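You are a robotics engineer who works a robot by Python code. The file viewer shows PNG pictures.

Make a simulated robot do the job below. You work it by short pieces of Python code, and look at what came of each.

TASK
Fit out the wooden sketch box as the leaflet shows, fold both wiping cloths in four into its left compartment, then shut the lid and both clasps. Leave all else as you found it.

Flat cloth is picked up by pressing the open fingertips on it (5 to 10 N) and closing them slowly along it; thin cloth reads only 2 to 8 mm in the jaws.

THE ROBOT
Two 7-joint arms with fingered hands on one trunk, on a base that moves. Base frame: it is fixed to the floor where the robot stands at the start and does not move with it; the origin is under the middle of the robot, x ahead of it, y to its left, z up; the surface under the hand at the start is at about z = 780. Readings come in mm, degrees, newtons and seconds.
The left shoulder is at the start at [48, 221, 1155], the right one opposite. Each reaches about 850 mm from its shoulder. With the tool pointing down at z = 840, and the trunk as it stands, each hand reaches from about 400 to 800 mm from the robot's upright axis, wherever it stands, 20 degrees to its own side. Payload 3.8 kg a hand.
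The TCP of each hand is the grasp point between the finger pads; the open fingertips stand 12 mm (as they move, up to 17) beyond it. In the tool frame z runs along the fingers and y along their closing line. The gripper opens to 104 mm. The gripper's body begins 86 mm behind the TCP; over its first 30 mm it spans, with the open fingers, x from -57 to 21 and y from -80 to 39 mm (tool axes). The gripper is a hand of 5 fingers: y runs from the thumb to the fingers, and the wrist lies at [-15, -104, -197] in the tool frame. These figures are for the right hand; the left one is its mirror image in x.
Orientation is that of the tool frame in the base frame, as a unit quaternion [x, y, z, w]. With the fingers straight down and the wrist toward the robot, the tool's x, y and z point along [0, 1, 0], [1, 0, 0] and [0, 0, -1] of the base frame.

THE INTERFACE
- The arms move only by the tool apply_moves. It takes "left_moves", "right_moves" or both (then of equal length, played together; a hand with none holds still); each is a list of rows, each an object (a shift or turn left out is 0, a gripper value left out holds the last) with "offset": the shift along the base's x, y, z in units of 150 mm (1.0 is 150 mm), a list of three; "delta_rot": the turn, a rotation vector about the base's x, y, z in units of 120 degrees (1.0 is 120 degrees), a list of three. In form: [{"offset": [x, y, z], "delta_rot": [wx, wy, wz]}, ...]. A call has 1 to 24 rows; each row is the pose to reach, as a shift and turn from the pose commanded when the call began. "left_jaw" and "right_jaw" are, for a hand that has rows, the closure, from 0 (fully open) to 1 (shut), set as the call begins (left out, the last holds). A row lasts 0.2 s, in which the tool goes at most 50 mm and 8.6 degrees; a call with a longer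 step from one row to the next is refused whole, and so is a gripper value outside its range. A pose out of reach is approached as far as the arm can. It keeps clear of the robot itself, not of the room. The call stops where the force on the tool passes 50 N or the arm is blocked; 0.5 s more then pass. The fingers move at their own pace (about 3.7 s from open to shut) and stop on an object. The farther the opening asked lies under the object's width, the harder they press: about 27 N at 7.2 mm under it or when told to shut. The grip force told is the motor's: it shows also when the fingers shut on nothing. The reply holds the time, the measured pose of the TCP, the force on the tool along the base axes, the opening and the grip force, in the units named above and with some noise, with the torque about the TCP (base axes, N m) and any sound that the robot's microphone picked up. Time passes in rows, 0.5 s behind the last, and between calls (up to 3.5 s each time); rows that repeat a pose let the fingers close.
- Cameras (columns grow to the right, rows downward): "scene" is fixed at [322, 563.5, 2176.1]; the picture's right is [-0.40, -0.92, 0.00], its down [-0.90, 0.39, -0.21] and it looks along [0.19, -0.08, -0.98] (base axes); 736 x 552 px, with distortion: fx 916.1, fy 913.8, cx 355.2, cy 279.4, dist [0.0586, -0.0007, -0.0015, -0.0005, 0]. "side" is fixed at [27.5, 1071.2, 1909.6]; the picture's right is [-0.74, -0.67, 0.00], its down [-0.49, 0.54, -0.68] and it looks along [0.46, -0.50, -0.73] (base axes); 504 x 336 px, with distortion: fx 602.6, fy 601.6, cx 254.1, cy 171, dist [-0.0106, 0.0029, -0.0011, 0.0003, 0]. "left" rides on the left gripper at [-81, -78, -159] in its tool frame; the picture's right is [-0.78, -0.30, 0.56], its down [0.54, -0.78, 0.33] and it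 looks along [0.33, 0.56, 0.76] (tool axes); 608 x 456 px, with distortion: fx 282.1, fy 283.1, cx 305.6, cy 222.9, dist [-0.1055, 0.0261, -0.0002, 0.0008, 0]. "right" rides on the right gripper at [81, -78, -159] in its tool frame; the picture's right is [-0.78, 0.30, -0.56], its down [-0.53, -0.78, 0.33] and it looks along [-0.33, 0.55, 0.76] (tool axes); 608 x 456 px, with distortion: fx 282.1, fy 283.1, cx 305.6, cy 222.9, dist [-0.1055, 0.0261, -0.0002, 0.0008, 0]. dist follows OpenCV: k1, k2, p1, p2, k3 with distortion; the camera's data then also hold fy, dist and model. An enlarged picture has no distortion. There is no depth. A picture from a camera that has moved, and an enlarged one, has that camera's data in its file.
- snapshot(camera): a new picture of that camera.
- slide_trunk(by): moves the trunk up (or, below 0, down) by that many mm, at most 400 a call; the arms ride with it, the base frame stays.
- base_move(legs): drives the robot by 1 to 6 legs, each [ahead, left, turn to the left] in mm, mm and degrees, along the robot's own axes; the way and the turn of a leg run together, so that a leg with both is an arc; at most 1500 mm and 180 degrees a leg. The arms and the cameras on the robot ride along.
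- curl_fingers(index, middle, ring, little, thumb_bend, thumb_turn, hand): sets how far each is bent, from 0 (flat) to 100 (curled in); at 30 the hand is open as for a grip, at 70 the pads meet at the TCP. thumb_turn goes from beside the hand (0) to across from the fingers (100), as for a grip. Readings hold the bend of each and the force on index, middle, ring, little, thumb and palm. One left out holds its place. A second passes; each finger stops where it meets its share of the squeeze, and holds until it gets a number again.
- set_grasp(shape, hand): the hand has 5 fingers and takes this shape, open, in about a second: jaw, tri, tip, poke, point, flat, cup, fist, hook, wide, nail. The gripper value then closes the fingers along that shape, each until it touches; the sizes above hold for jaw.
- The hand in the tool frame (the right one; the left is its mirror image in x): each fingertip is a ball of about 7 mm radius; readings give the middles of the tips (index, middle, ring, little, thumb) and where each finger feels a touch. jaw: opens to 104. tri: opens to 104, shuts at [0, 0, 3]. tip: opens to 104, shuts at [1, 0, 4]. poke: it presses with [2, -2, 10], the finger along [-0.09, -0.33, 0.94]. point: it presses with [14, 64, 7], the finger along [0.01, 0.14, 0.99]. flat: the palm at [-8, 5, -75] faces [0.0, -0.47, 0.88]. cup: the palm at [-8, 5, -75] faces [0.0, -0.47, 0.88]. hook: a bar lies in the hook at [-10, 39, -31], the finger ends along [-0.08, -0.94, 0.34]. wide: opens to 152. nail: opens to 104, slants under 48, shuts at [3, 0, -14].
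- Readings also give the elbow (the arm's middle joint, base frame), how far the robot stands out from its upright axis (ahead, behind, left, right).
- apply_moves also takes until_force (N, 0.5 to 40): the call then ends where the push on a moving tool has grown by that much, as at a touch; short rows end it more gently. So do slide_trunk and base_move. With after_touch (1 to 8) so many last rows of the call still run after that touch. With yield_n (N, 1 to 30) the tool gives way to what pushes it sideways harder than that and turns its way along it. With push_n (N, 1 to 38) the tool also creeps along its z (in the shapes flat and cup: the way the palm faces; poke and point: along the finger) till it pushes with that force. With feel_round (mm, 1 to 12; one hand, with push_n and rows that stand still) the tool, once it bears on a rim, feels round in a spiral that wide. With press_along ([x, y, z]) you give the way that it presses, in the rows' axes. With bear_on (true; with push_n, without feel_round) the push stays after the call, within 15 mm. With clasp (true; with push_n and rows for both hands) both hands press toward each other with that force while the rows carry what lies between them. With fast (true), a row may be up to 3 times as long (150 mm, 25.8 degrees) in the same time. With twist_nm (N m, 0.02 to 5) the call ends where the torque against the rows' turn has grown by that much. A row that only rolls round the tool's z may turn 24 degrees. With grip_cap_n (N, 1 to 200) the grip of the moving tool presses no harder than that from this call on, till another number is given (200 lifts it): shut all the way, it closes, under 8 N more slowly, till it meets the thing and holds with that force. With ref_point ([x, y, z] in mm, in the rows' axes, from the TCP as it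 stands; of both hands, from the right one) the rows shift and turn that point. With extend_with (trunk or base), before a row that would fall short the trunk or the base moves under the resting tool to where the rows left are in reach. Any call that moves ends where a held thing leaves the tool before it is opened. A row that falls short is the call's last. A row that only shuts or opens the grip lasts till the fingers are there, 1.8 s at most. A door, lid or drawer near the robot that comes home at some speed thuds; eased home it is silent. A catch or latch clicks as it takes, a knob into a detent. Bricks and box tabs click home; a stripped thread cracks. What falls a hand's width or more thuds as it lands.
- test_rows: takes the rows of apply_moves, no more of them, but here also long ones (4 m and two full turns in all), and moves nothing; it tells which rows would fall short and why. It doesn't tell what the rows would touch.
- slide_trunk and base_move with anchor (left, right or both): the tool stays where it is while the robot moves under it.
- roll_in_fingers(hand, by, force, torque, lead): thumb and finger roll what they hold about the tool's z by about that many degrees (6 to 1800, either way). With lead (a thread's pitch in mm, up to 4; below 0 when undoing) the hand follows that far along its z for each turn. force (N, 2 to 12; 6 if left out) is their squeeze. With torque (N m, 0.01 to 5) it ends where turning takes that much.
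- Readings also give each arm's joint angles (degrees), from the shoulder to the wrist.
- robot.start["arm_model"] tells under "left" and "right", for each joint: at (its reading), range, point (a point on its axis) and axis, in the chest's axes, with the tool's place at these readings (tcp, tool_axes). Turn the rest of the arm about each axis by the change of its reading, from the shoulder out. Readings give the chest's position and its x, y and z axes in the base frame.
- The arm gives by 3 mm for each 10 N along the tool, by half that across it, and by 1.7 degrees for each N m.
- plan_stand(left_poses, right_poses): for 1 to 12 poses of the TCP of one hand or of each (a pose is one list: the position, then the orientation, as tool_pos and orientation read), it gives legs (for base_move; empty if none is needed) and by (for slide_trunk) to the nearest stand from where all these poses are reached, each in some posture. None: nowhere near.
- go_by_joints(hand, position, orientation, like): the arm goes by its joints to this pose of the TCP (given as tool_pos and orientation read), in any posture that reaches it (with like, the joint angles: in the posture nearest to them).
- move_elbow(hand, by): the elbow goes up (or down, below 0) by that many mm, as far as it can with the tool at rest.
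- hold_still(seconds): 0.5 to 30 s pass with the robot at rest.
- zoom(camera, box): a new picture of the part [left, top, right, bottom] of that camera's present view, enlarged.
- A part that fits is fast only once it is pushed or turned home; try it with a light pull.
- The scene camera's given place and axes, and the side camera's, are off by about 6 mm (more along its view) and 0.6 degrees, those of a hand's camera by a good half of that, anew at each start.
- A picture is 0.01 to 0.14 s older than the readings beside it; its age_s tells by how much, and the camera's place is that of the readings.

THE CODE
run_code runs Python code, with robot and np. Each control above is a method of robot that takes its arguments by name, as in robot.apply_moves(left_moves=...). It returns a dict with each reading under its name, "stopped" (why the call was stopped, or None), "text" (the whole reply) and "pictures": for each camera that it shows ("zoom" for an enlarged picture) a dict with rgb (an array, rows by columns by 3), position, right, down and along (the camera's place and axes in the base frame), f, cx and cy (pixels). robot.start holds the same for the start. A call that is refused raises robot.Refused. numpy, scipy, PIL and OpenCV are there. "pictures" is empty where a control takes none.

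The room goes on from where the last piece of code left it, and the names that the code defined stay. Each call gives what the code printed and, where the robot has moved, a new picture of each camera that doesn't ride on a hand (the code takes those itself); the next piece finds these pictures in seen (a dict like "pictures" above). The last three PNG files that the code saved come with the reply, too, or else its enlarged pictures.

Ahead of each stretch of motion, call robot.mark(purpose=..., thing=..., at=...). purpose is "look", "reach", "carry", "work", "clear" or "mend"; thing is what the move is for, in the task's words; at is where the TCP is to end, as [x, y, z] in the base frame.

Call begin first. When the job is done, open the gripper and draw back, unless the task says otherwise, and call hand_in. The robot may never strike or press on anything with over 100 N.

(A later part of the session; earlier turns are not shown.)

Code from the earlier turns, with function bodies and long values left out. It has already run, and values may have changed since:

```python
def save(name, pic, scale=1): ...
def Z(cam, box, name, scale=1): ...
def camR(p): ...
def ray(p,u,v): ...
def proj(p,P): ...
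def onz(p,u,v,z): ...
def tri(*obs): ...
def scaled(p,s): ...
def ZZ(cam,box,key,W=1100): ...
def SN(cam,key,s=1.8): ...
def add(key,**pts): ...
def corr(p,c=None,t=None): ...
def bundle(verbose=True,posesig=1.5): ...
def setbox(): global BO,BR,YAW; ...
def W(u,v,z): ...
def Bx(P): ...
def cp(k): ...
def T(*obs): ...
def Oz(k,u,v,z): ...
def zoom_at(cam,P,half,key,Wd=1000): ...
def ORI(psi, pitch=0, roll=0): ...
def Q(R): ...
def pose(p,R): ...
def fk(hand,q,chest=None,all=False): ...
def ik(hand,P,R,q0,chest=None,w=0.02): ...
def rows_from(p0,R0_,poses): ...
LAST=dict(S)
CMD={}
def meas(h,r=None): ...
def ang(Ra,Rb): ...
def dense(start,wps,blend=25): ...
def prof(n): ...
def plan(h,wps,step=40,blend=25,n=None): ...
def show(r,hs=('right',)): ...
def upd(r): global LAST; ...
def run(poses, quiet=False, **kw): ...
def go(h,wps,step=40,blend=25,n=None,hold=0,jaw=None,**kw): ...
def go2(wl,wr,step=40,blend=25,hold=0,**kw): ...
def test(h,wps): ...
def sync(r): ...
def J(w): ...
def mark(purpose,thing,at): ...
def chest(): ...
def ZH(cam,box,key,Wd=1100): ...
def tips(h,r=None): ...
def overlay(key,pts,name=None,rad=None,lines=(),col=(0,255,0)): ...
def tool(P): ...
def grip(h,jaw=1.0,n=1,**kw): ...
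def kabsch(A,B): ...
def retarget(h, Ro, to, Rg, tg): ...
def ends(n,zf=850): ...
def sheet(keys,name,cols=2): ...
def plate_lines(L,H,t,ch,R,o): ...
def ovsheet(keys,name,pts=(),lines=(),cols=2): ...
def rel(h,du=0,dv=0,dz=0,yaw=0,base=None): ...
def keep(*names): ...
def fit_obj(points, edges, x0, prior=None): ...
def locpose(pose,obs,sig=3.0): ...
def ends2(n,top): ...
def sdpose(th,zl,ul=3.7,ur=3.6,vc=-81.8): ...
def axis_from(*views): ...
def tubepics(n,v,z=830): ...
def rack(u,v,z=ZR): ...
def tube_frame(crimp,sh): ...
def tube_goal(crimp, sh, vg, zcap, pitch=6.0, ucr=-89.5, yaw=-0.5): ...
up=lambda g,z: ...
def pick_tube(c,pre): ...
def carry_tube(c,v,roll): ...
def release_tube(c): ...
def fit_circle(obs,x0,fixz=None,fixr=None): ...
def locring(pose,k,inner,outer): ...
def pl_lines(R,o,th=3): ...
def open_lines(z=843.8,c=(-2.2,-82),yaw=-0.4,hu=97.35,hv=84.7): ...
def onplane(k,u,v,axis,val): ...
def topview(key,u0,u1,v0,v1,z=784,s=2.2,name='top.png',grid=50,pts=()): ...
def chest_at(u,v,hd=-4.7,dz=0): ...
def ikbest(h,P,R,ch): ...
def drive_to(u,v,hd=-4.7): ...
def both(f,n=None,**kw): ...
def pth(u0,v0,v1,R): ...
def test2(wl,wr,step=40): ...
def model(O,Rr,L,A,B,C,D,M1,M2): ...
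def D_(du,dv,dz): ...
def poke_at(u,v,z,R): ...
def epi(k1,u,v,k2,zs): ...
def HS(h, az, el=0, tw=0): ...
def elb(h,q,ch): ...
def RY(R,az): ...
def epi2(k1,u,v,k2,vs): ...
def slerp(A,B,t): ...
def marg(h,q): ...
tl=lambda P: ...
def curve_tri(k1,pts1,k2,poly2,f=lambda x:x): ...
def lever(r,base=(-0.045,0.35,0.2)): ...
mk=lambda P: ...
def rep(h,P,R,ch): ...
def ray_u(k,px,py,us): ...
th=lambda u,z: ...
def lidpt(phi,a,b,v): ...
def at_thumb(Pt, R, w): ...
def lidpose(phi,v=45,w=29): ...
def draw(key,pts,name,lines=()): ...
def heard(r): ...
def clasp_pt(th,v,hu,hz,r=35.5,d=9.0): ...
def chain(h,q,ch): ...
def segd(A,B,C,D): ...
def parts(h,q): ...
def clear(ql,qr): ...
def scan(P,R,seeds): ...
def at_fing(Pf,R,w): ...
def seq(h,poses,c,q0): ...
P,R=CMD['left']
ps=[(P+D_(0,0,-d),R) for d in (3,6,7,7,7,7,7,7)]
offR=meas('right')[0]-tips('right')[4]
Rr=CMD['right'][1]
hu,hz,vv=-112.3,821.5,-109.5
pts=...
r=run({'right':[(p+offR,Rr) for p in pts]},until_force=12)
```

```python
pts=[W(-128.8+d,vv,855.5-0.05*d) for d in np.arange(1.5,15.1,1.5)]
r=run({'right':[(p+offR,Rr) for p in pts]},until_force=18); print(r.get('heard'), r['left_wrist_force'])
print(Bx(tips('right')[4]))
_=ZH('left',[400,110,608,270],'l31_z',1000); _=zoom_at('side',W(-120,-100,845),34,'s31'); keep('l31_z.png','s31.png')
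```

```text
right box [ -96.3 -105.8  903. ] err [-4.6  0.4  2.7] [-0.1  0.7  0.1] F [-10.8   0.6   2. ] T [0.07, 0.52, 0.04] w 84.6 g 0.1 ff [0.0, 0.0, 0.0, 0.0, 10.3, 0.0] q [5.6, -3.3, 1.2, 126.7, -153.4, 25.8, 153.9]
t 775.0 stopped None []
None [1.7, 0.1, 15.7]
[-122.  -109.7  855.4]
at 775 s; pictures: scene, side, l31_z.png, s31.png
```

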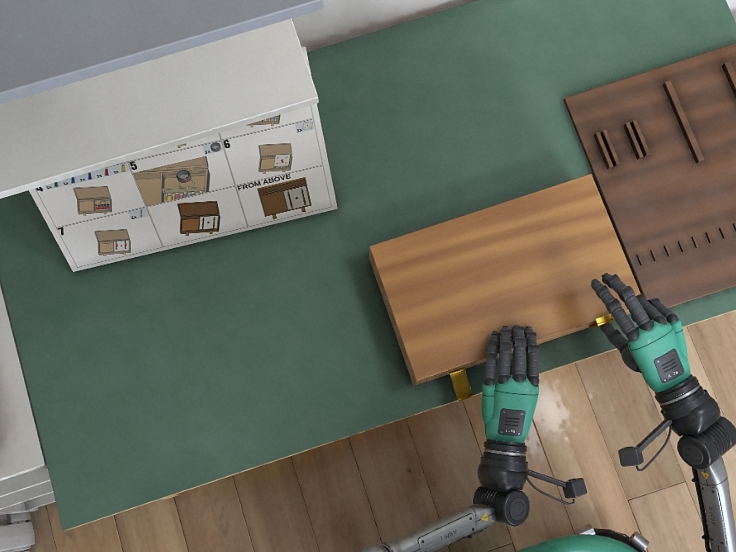

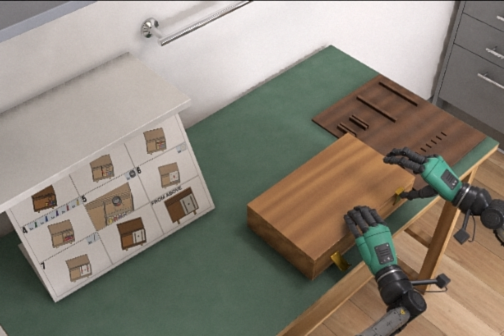

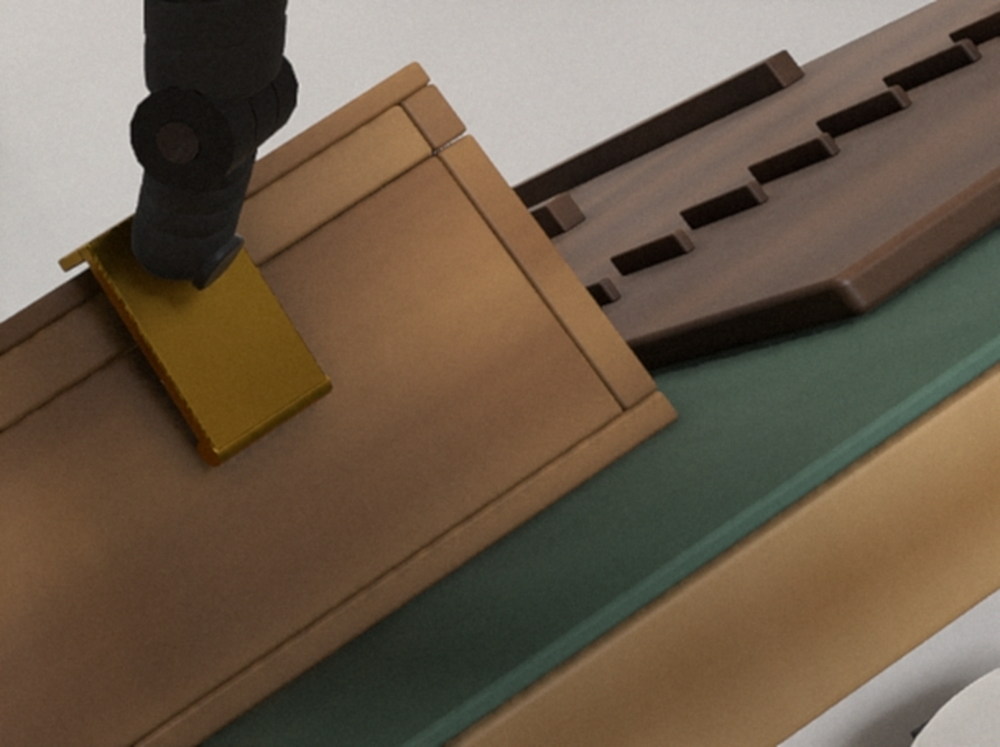

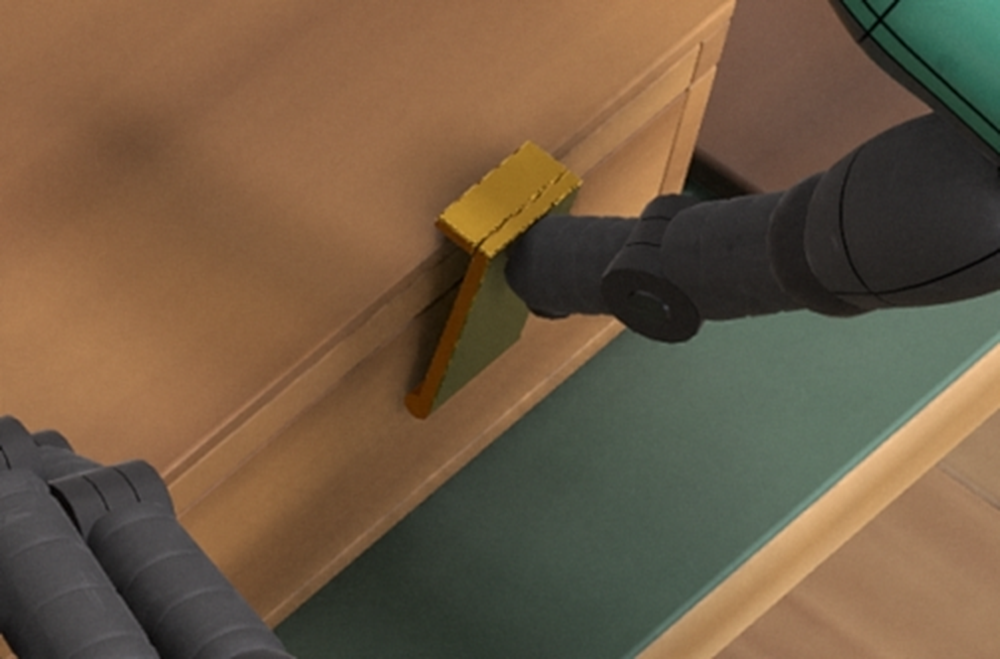

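```python
P,R=CMD['right']
r=run({'right':[(P+D_(d,0,-0.1*d),R) for d in (1.5,3,4.5,6,7)]},until_force=12); print(r.get('heard'), r['left_wrist_force'])
print(Bx(tips('right')[4]))
_=ZH('left',[400,110,608,270],'l32_z',1000); _=zoom_at('side',W(-120,-100,845),34,'s32'); keep('l32_z.png','s32.png')
```

```text
right box [ -89.9 -105.9  900.5] err [-5.2  0.2  0.9] [0.  1.  0.1] F [-13.2   1.5   0.5] T [0.11, 0.57, 0.0] w 83.9 g 0.0 ff [0.0, 0.0, 0.0, 0.0, 12.8, 0.1] q [6.7, -3.4, 1.4, 125.4, -153.2, 25.9, 153.6]
t 776.5 stopped None []
None [5.0, -0.5, 15.2]
[-113.4 -109.9  855.3]
at 777 s; pictures: scene, side, l32_z.png, s32.png
```

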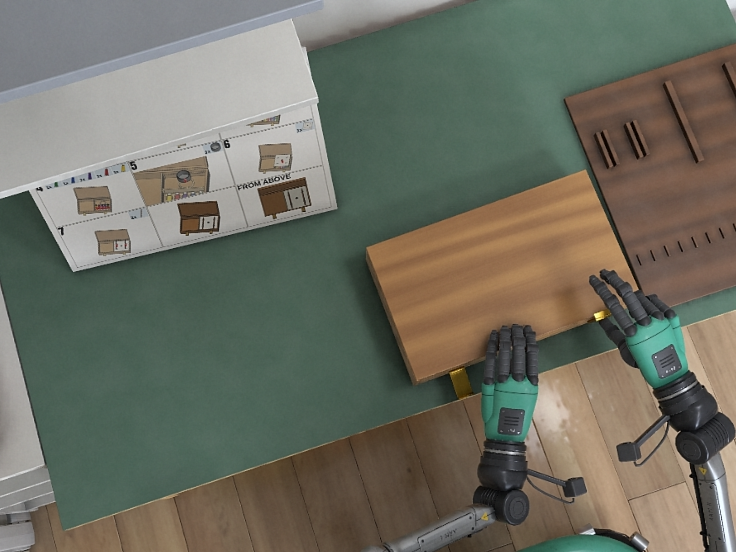

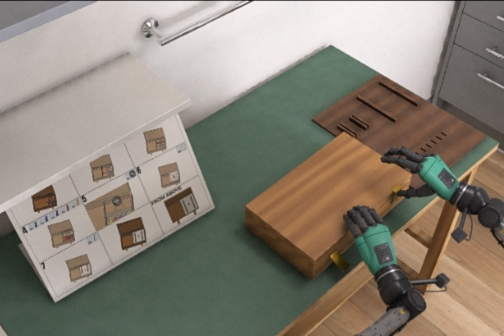

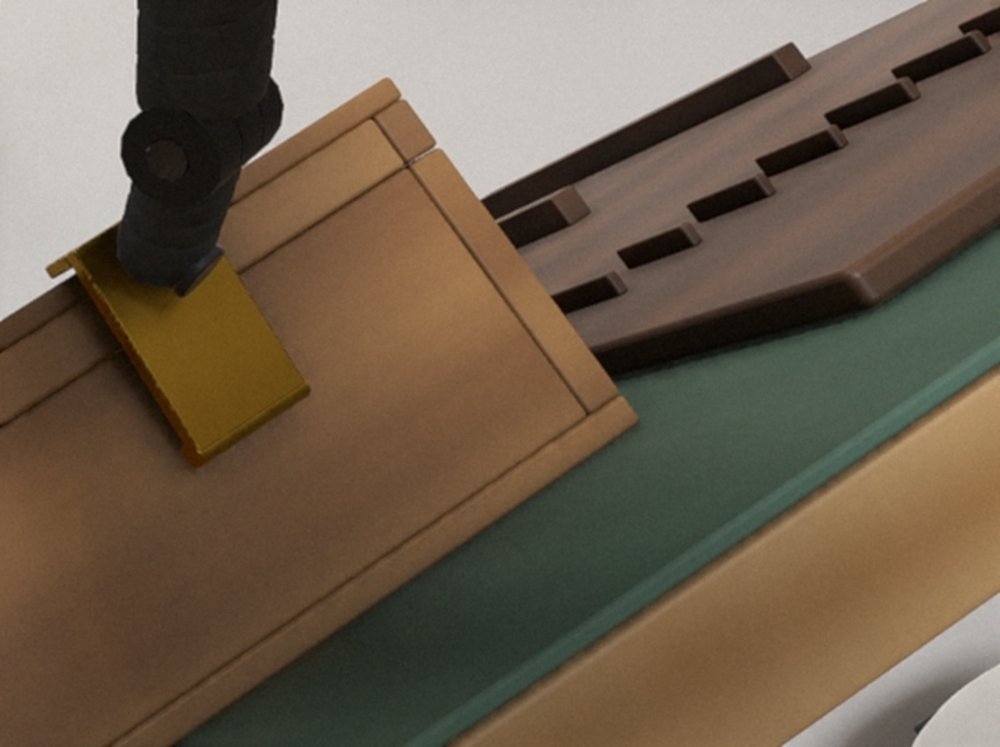

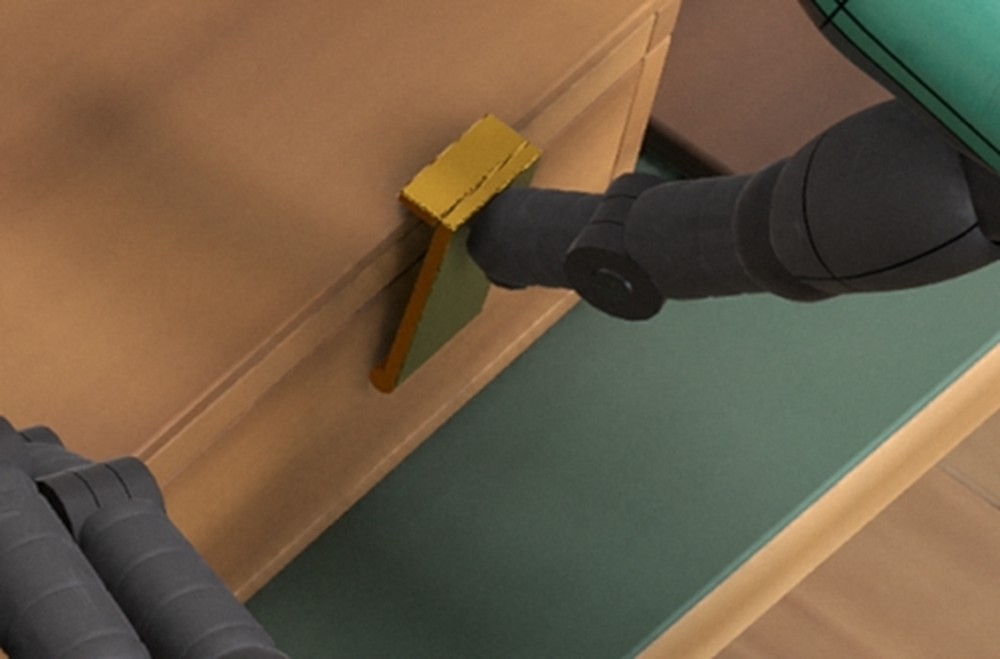

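```python
_=zoom_at('scene',W(-103,-105,850),22,'c32',1000)
_=zoom_at('side',W(-103,-105,845),16,'s32b',1000)
_=ZH('left',[395,140,485,215],'l32_b',1000)
keep('c32.png','s32b.png','l32_b.png')
```

```text
at 777 s; pictures: c32.png, s32b.png, l32_b.png
```

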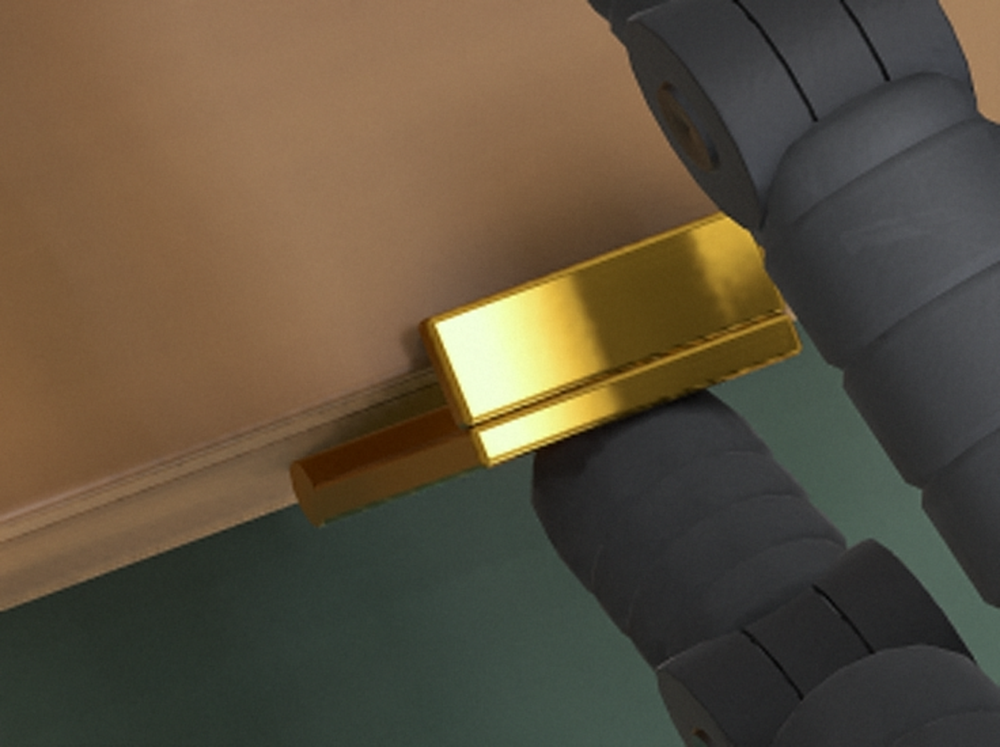

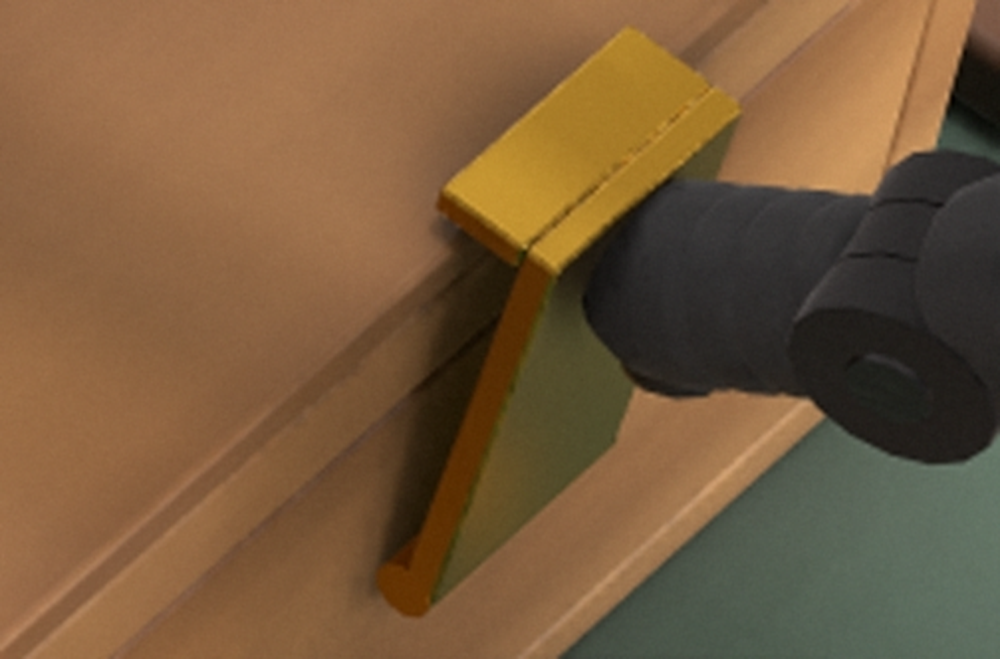

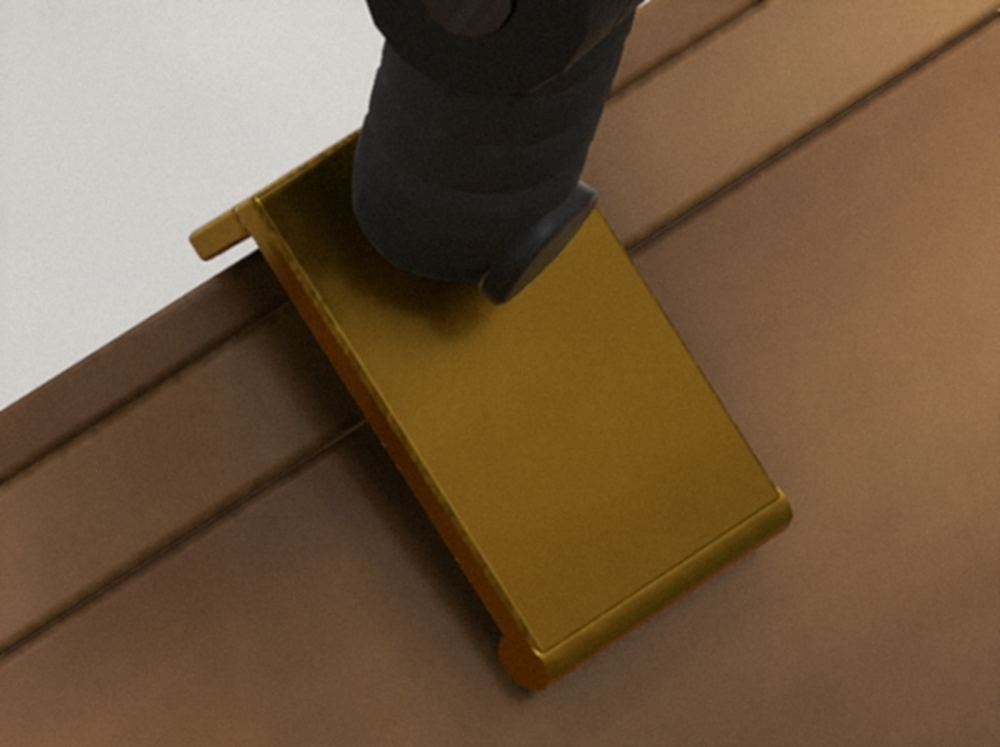

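```python
top=T(('c32',490,467),('s32b',556,277)); bot=T(('c32',320,526),('s32b',433,604)); hk=T(('c32',431,320),('s32b',443,189)); hg=T(('c32',306,492),('s32b',405,588))
print('top outer',top,'bottom outer',bot,'hook tip',hk,'hinge',hg)
d=top[0]-bot[0]; print('angle',np.degrees(np.arctan2(d[2],-d[0])))
# lid edge at z=860
for p in [(100,487),(400,372)]: print(Oz('c32',*p,860))
print(r['text'])
```

```text
top outer (array([-108.3,  -98.3,  862. ]), [0.0, 0.0]) bottom outer (array([-105.5,  -97.3,  822.3]), [0.2, 0.2]) hook tip (array([-97.7, -97.9, 863.5]), [0.1, 0.1]) hinge (array([-102.9,  -97.4,  821.9]), [0.2, 0.2])
angle 85.93316001885508
[-100.8  -73.   860. ]
[-100.   -95.5  860. ]
clock: 776.5
left_tool_pos: [407.7, 289.9, 835.9]
left_orientation: [0.747, 0.444, 0.256, 0.423]
left_wrist_force: [5.0, -0.5, 15.2]
left_still pressing with: 16
left_ft_torque: [-0.1, -0.18, 0.0]
left_width: 58.1
left_gripper_force: 0.1
left_shape: jaw
left_bend: [47.0, 47.0, 48.0, 47.0, 49.0, 100.0]
left_finger forces: [6.9, 8.0, 0.1, 0.0, 0.1, 0.0]
left_fingertips: [[-6.5, 36.8, 3.8], [11.8, 37.6, 4.4], [27.9, 36.4, -0.2], [41.5, 39.4, -12.0], [0.5, -36.4, 2.5]]
left_touch: [[-6.3, 33.2, 6.2], [13.0, 34.1, 7.6], -, -, -]
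left_joint angles: [92.5, 30.1, -118.3, 108.4, -41.4, -68.6, 122.9]
left_elbow: [193.0, 693.1, 1010.2]
right_tool_pos: [411.3, 161.7, 900.5]
right_orientation: [0.586, 0.643, 0.365, 0.331]
right_wrist_force: [-13.2, 1.5, 0.5]
right_ft_torque: [0.11, 0.57, 0.0]
right_width: 83.9
right_gripper_force: 0.0
right_shape: tri
right_bend: [38.0, 37.0, 95.0, 96.0, 38.0, 98.0]
right_finger forces: [0.0, 0.0, 0.0, 0.0, 12.8, 0.1]
right_fingertips: [[8.8, 49.5, 4.4], [-9.3, 49.6, 4.4], [-24.3, -7.3, -55.9], [-35.9, -8.2, -61.6], [0.1, -51.0, 2.8]]
right_touch: [-, -, -, -, [-1.7, -48.7, 7.1]]
right_joint angles: [6.7, -3.4, 1.4, 125.4, -153.2, 25.9, 153.6]
right_elbow: [-107.0, 163.9, 780.2]
right joints allow a turn about the tool's z of: [0.0, -300.0]
trunk travel left (down, up): [-159.0, 297.0]
robot x, y, heading: [-164.0, 372.3, -4.0]
stands out: [630.0, 380.0, 410.0, 360.0]
chest position: [-129.8, 370.3, 1082.0]
chest axes: [[0.9716, -0.0682, -0.2265], [0.0699, 0.9976, -0.0002], [0.226, -0.0157, 0.974]]
at 777 s; pictures: none, as the robot has not moved
```

```python
ch=chest(); qL=np.array(LAST['left_joint angles']); qR=np.array(LAST['right_joint angles'])
def seq2(h,poses,q0):
    q=np.array(q0,float); worst=0; qs=[]
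    for i in range(len(poses)-1):
        for t in np.linspace(0,1,8)[1:]:
            P=poses[i][0]+(poses[i+1][0]-poses[i][0])*t; R=slerp(poses[i][1],poses[i+1][1],t)
            q,e=ik(h,P,R,q,ch); worst=max(worst,e); qs.append(q)
    return qs,worst
print('left holds')
for name,pose in [('p-45 az-48',at_fing(W(-78,-58,867),RY(ORI(0,-45),-48),58)),('down psi-60',(W(5,-80,870),ORI(-60,0))),('down psi-90',(W(10,-55,870),ORI(-90,0))),('down psi-45',(W(15,-80,870),ORI(-45,0)))]:
    qs,w=seq2('left',[CMD['left'],(pose[0]+D_(0,0,20),pose[1]),pose],qL); print(name,qs[-1].round(0),round(w,1),clear(qs[-1],qR))
print('right holds')
qLc=ik('left',*at_thumb(W(-116,110,856),RY(ORI(0,-60),-6),85),qL,ch)[0]; print(qLc.round(0))
for name,pose in [('p-45 az48',at_fing(W(-82,58,867),RY(ORI(0,-45),48),58)),('p-50 az40',at_fing(W(-82,45,867),RY(ORI(0,-50),40),58)),('down psi60',(W(5,80,870),ORI(60,0))),('down psi45',(W(15,80,870),ORI(45,0))),('p-25 az45',(W(0,90,870),RY(ORI(0,-25),45)))]:
    qs,w=seq2('right',[CMD['right'],(pose[0]+D_(0,0,20),pose[1]),pose],qR); print(name,qs[-1].round(0),round(w,1),clear(qLc,qs[-1]))
print('right thumb on left clasp')
for az in (15,25):
    Rq=RY(ORI(0,-60),az)
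    qs,w=seq2('right',[CMD['right'],at_thumb(W(-180,-60,830),Rq,85),at_thumb(W(-175,110,797),Rq,85),at_thumb(W(-116,110,856),Rq,85)],qR); print(az,qs[13].round(0),qs[-1].round(0),round(w,1))
```

```text
left holds
p-45 az-48 [ 103.   29. -117.  101.  -40.  -30.  131.] 0.0 (32, 'fing', 'fing')
down psi-60 [102. -19. -83.  11. 103. -57. -36.] 6.8 (21, 'hand', 'fing')
down psi-90 [ 105.  -16. -119.   11.  -26.   65.  107.] 35.5 (1, 'hand', 'fing')
down psi-45 [103. -21. -99.  11. 109. -52. -17.] 2.1 (13, 'cam', 'hand')
right holds
[  97.   39. -114.  120.  -29.  -82.  112.]
p-45 az48 [  23.   16.  -14.  109. -118.   42.  142.] 0.0 (24, 'cam', 'cam')
p-50 az40 [  17.   15.  -15.  113. -125.   31.  145.] 0.0 (17, 'cam', 'cam')
down psi60 [  77.   -7.  -16.   49. -145.   83.  142.] 0.0 (31, 'fing', 'hand')
down psi45 [  73.  -12.  -10.   54. -160.   82.  155.] 0.0 (16, 'hand', 'cam')
p-25 az45 [  51.   -6.  -12.   82. -148.   65.  152.] 0.0 (11, 'hand', 'cam')
right thumb on left clasp
15 [  -9.  -23.  -25.  114. -164.    4.  135.] [   6.  -23.  -20.  111. -164.   13.  140.] 17.1
25 [  -2.  -11.  -25.  116. -157.   11.  142.] [  10.  -20.  -19.  113. -160.   22.  143.] 0.0
at 777 s; pictures: none, as the robot has not moved
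```

```python
Rh2=RY(ORI(0,-42),-48)
H2=at_fing(W(-78,-54,873),Rh2,58)
print('thumb',Bx(H2[0]+Rh2@np.array([0,-36.7,3])))
PL,RL=CMD['left']; PR,RR=CMD['right']
L=[(PL+D_(0,0,0),RL),(PL+D_(0,0,4),RL),(PL+D_(-1,0,14),RL)]
for t in np.linspace(0,1,8)[1:]:
    A=PL+D_(-1,0,14); L.append((A+(H2[0]-A)*t+D_(-3,0,9)*np.sin(np.pi*t),slerp(RL,Rh2,t)))
Rt=[(PR+D_(-min(4*(i+1),11),0,0),RR) for i in range(len(L))]
for P,R in L: print(Bx(P+R@np.array([-6.5,36.8,3.8])),Bx(P+R@np.array([0,-36.7,3])))
print(robot.test_rows(left_moves=rows_from(*CMD['left'],L),right_moves=rows_from(*CMD['right'],Rt))['text'])
```

```text
thumb [-115.   -12.9  824.6]
[-88.6   6.5 864.8] [-120.3   28.1  801.8]
[-88.6   6.5 868.8] [-120.3   28.1  805.8]
[-89.6   6.5 878.8] [-121.3   28.1  815.8]
[-89.5  -2.9 882. ] [-122.1   22.3  820.8]
[-89.3 -12.2 884.4] [-122.5   16.4  825. ]
[-88.8 -21.5 885.4] [-122.3   10.5  828. ]
[-87.8 -30.8 884.5] [-121.4    4.7  829.3]
[-86.4 -40.  882. ] [-119.8   -1.2  828.8]
[-84.7 -49.2 878. ] [-117.6   -7.   827.1]
[-82.9 -58.3 873.2] [-115.   -12.9  824.6]
every row is in reach
left fingertips at the last pose, as now bent (base frame): [[424.0, 208.0, 863.0], [438.0, 219.0, 862.0], [449.0, 230.0, 865.0], [457.0, 244.0, 876.0], [394.0, 257.0, 816.0]]
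right fingertips at the last pose, as now bent (base frame): [[432.0, 174.0, 941.0], [434.0, 156.0, 942.0], [356.0, 133.0, 922.0], [351.0, 121.0, 924.0], [382.0, 160.0, 855.0]]
at 777 s; pictures: scene, side
```

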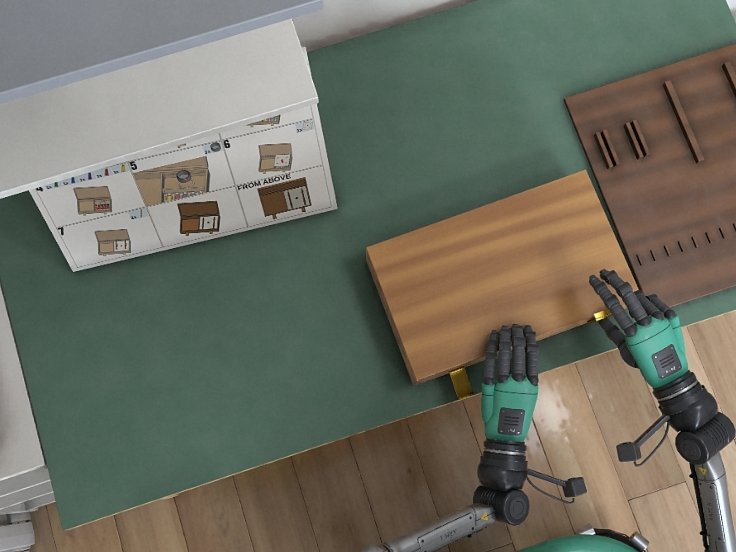

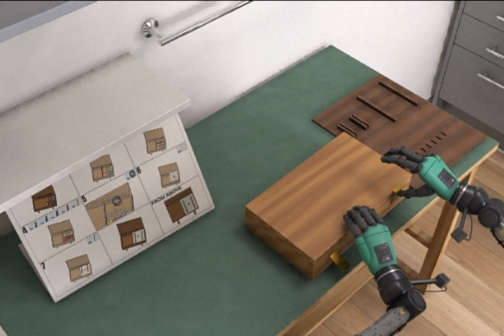

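```python
mark('mend','sketch box: hold it nearer the right clasp',H2[0])
L2=L[:2]+[(P+D_(0,0,4),R) for P,R in L[2:]]
r=run({'left':L2,'right':Rt}); print(r.get('heard'))
CMD['left']=meas('left'); tl=np.array([Bx(t) for t in tips('left')]); print(tl)
if not r['stopped'] and np.linalg.norm(r['left_wrist_force'])<6 and tl[4][0]<-112.5:
    P,R=CMD['left']; gap=max(tl[:2,2].min()-866.5,0)
    mark('work','lid of the sketch box: hold it down',P+D_(0,0,-gap-6))
    ps=[(P+D_(0,0,-d),R) for d in [gap*0.5,gap]+[gap+1]*6]
    r=run({'left':ps},push_n=27,press_along=[0,0,-1],bear_on=True); print(r.get('heard'))
    print(np.array([Bx(t) for t in tips('left')]))
_=SN('right','r33',1.8); _=zoom_at('side',W(-110,-70,855),42,'s33'); keep('r33.png','s33.png')
```

```text
left box [-97.5 -31.6 847.6] err [ 0.6  0.1 -7.8] [1.2 1.3 0. ] F [-0.9  1.   3. ] T [-0.04, -0.07, 0.07] w 57.7 g 0.0 ff [0.3, 1.9, 0.1, 0.0, 0.1, 0.0] q [107.2, 29.5, -118.1, 102.8, -28.6, -26.5, 124.7]
right box [ -95.5 -105.4  900.2] err [0.2 0.3 0.6] [-0.2  0.1  0. ] F [-1.2 -0.9  0.1] T [0.01, 0.04, 0.1] w 84.6 g 0.1 ff [0.0, 0.0, 0.1, 0.0, 0.9, 0.0] q [5.0, -2.1, 0.8, 126.6, -153.1, 24.1, 154.2]
t 779.0 stopped None []
None
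[[ -82.3  -57.7  867.9]
 [ -67.5  -47.1  868.5]
 [ -58.1  -33.4  871.2]
 [ -51.6  -20.3  882. ]
 [-114.7  -11.9  822.1]]
left box [-97.8 -31.4 843.1] err [0. 0. 0.] [0. 0. 0.] F [-2.   3.4 27.6] T [-0.64, -0.75, 0.14] w 60.1 g 0.0 ff [7.2, 19.0, 0.6, 0.0, 0.0, 0.0] q [102.4, 30.4, -115.3, 102.0, -34.2, -27.9, 125.1]
t 781.1 stopped None []
None
[[ -81.8  -57.5  866.6]
 [ -68.1  -47.4  867.9]
 [ -57.8  -33.4  868.4]
 [ -53.5  -18.9  879.1]
 [-113.9  -12.6  816.4]]
at 781 s; pictures: scene, side, r33.png, s33.png
```

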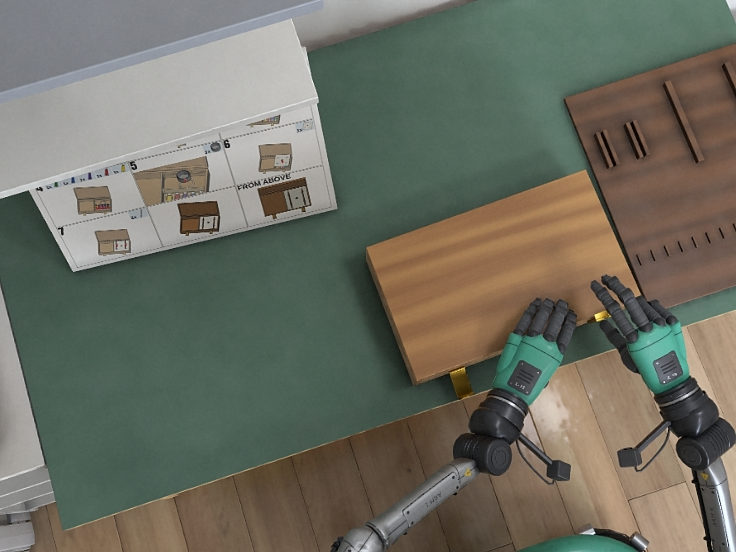

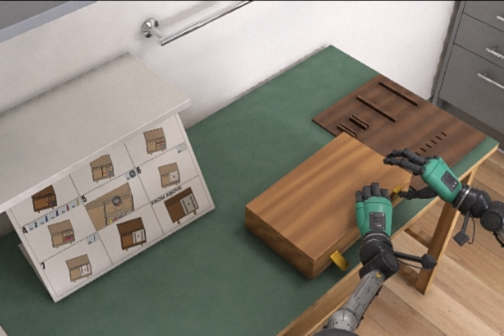

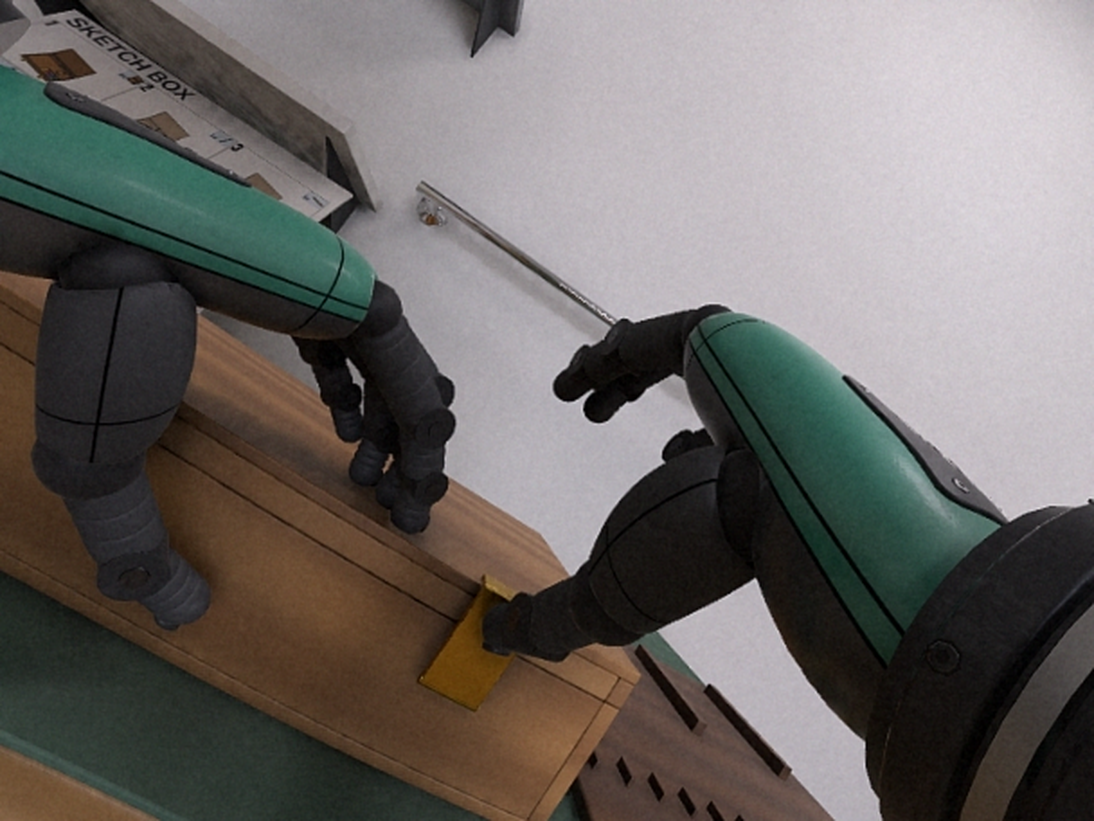

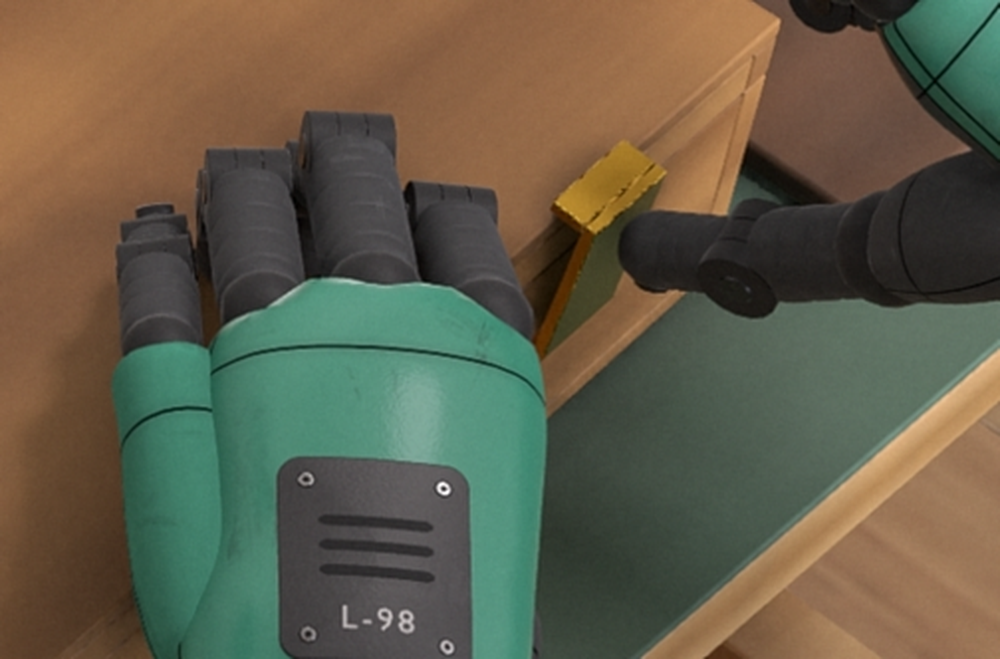

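```python
P,R=CMD['right']
mark('work','right clasp of the sketch box: press it home',P+D_(12,0,0))
r=run({'right':[(P+D_(d,0,0),R) for d in (3,6,9,11,13,15,17,19,21)]},until_force=24); print(r.get('heard'), r['left_wrist_force'])
print(Bx(tips('right')[4]))
_=zoom_at('side',W(-103,-105,845),16,'s34',1000); _=zoom_at('scene',W(-103,-105,850),22,'c34',1000); keep('s34.png','c34.png')
```

```text
right box [ -84.4 -105.5  903.6] err [-9.6  1.1  4. ] [0.1 1.4 0.1] F [-18.5   1.7   3.7] T [0.11, 0.97, 0.02] w 84.6 g 0.1 ff [0.0, 0.0, 0.1, 0.1, 18.3, 0.0] q [8.6, -4.0, 1.6, 124.3, -154.0, 27.2, 154.0]
t 783.4 stopped None []
click [4.0, -2.1, 26.8]
[-111.  -108.7  856.5]
at 783 s; pictures: scene, side, s34.png, c34.png
```

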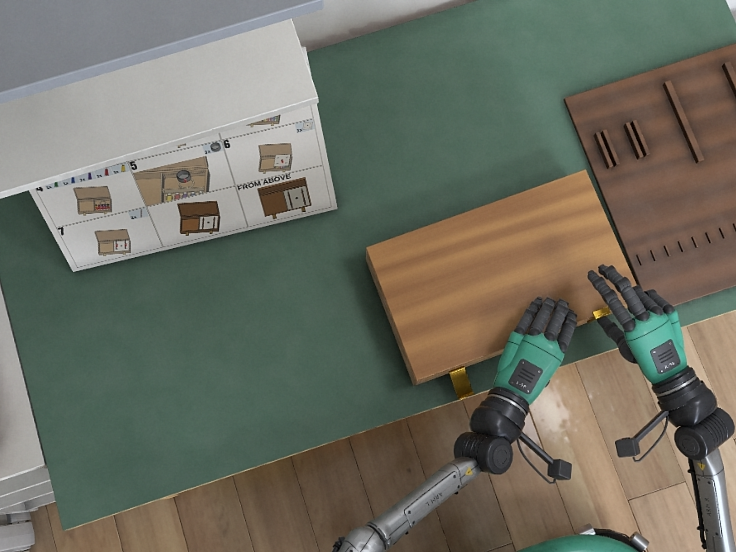

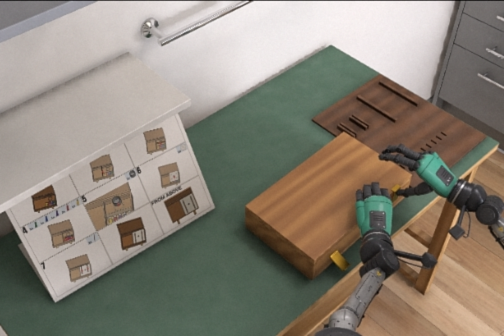

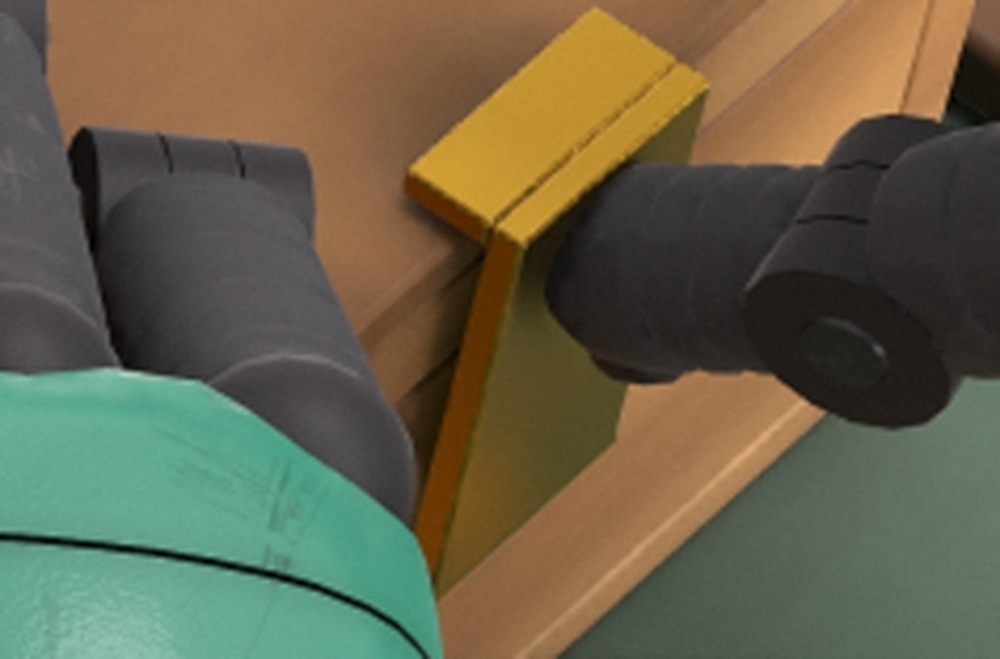

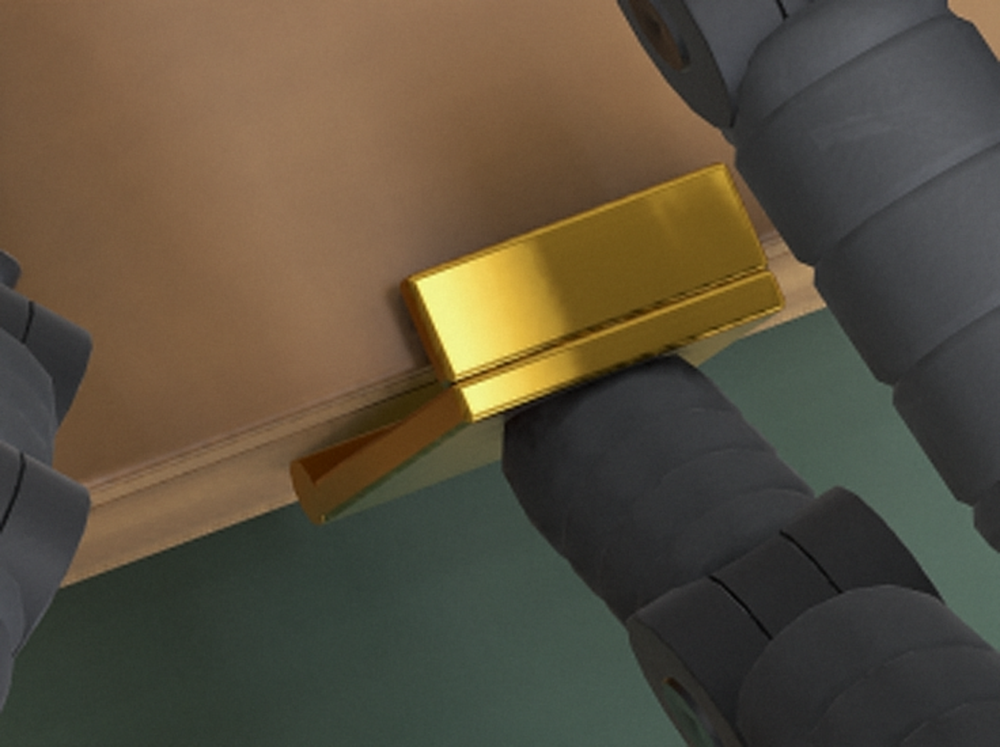

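```python
_=zoom_at('scene',W(-128,110,815),30,'c35',900); _=zoom_at('side',W(-128,110,815),22,'s35',900); keep('c35.png','s35.png')
print('top outer',T(('c34',472,422),('s34',524,246)),'hook tip',T(('c34',412,277),('s34',410,170)))
```

```text
top outer (array([-105.2,  -98. ,  863.1]), [0.1, 0.1]) hook tip (array([-94.5, -98. , 863. ]), [0.2, 0.2])
at 783 s; pictures: c35.png, s35.png
```

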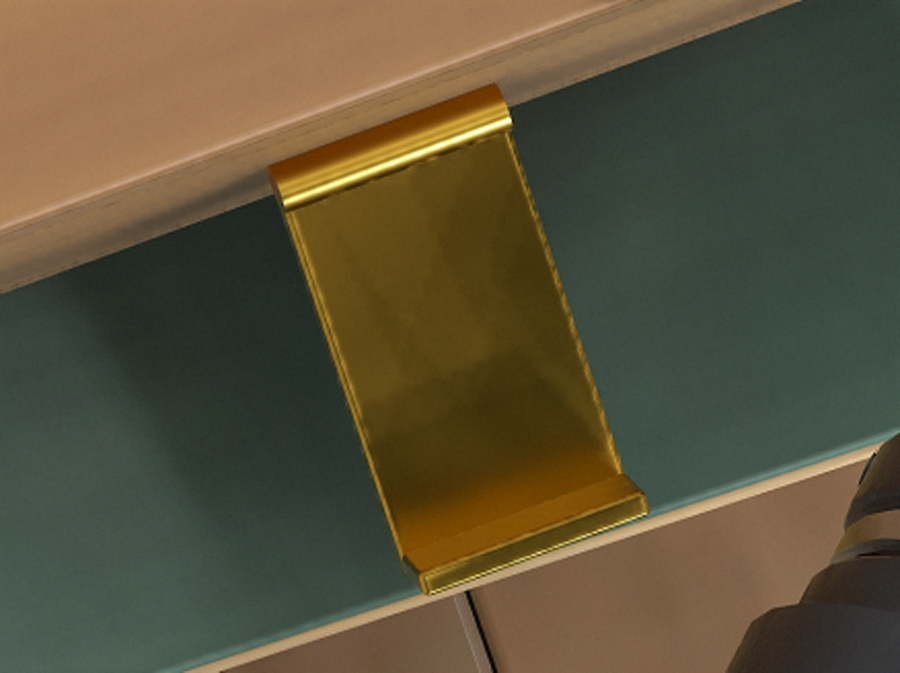

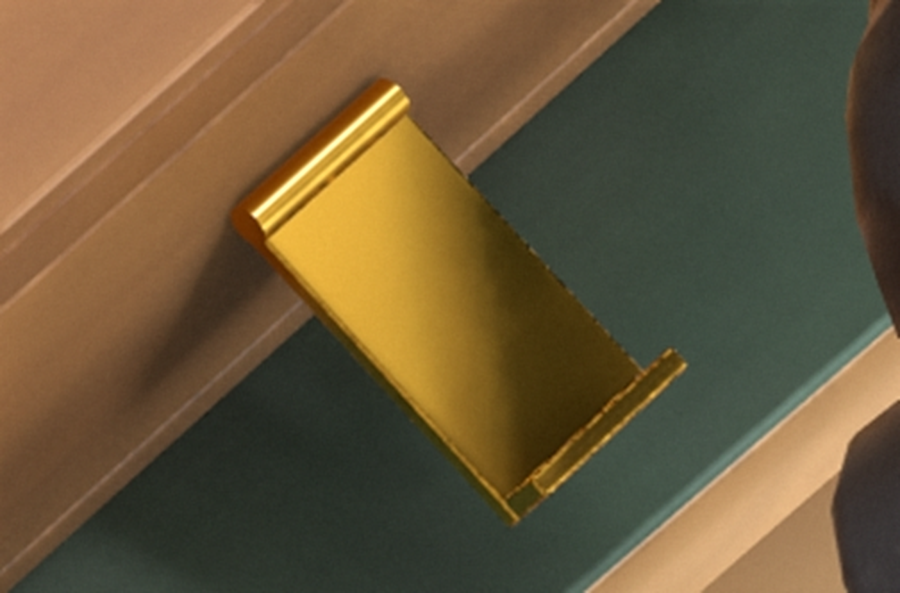

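```python
print('hinge',T(('c35',278,188),('s35',248,226)),'end',T(('c35',402,573),('s35',514,526)),'hook R',T(('c35',648,515),('s35',687,366)))
PL,RL=CMD['left']; PR,RR=CMD['right']
Rl=RY(ORI(0,-60),-8)
L=[(PL,RL),(PL+D_(0,0,3),RL),(PL+D_(-1,0,12),RL),(PL+D_(-4,3,24),RL),(PL+D_(-11,12,32),slerp(RL,Rl,0.1)),(PL+D_(-21,26,34),slerp(RL,Rl,0.22)),(PL+D_(-31,42,32),slerp(RL,Rl,0.36)),(PL+D_(-39,58,29),slerp(RL,Rl,0.5))]
Rq=RY(ORI(0,-42),48)
Rt=[(PR+D_(-9,0,0),RR),(PR+D_(-19,0,0),RR),(PR+D_(-28,0,0),RR),(PR+D_(-34,3,0),RR),(PR+D_(-37,10,-1),slerp(RR,Rq,0.06)),(PR+D_(-37,20,-3),slerp(RR,Rq,0.14)),(PR+D_(-36,32,-5),slerp(RR,Rq,0.23)),(PR+D_(-34,44,-7),slerp(RR,Rq,0.32))]
for (P,R),(Q,S_) in zip(L,Rt): print(Bx(P+R@np.array([0,-37,3])),Bx(Q+S_@np.array([0,-50,3])))
print(robot.test_rows(left_moves=rows_from(*CMD['left'],L),right_moves=rows_from(*CMD['right'],Rt))['text'])
keep()
```

```text
hinge (array([-107.3,  122.4,  821.3]), [0.0, 0.0]) end (array([-146.3,  121.8,  805.9]), [0.2, 0.2]) hook R (array([-149. ,   98.1,  814.8]), [0.1, 0.1])
[-114.4  -12.8  815.6] [-105.8 -109.6  854.8]
[-114.4  -12.8  818.6] [-115.8 -109.6  854.8]
[-115.4  -12.8  827.6] [-124.8 -109.6  854.8]
[-118.4   -9.8  839.6] [-130.8 -106.6  854.8]
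[-125.9   -2.4  846.9] [-134.3 -100.9  854.3]
[-136.3    9.7  848.1] [-135.   -92.7  852.9]
[-146.6   23.4  845.1] [-134.6  -82.7  851.6]
[-154.6   37.   841.2] [-133.1  -72.7  850.3]
every row is in reach
left fingertips at the last pose, as now bent (base frame): [[395.0, 277.0, 878.0], [405.0, 291.0, 880.0], [410.0, 307.0, 882.0], [412.0, 323.0, 892.0], [357.0, 310.0, 824.0]]
right fingertips at the last pose, as now bent (base frame): [[423.0, 226.0, 931.0], [429.0, 209.0, 932.0], [356.0, 169.0, 921.0], [354.0, 157.0, 924.0], [367.0, 198.0, 847.0]]
at 783 s; pictures: scene, side
```

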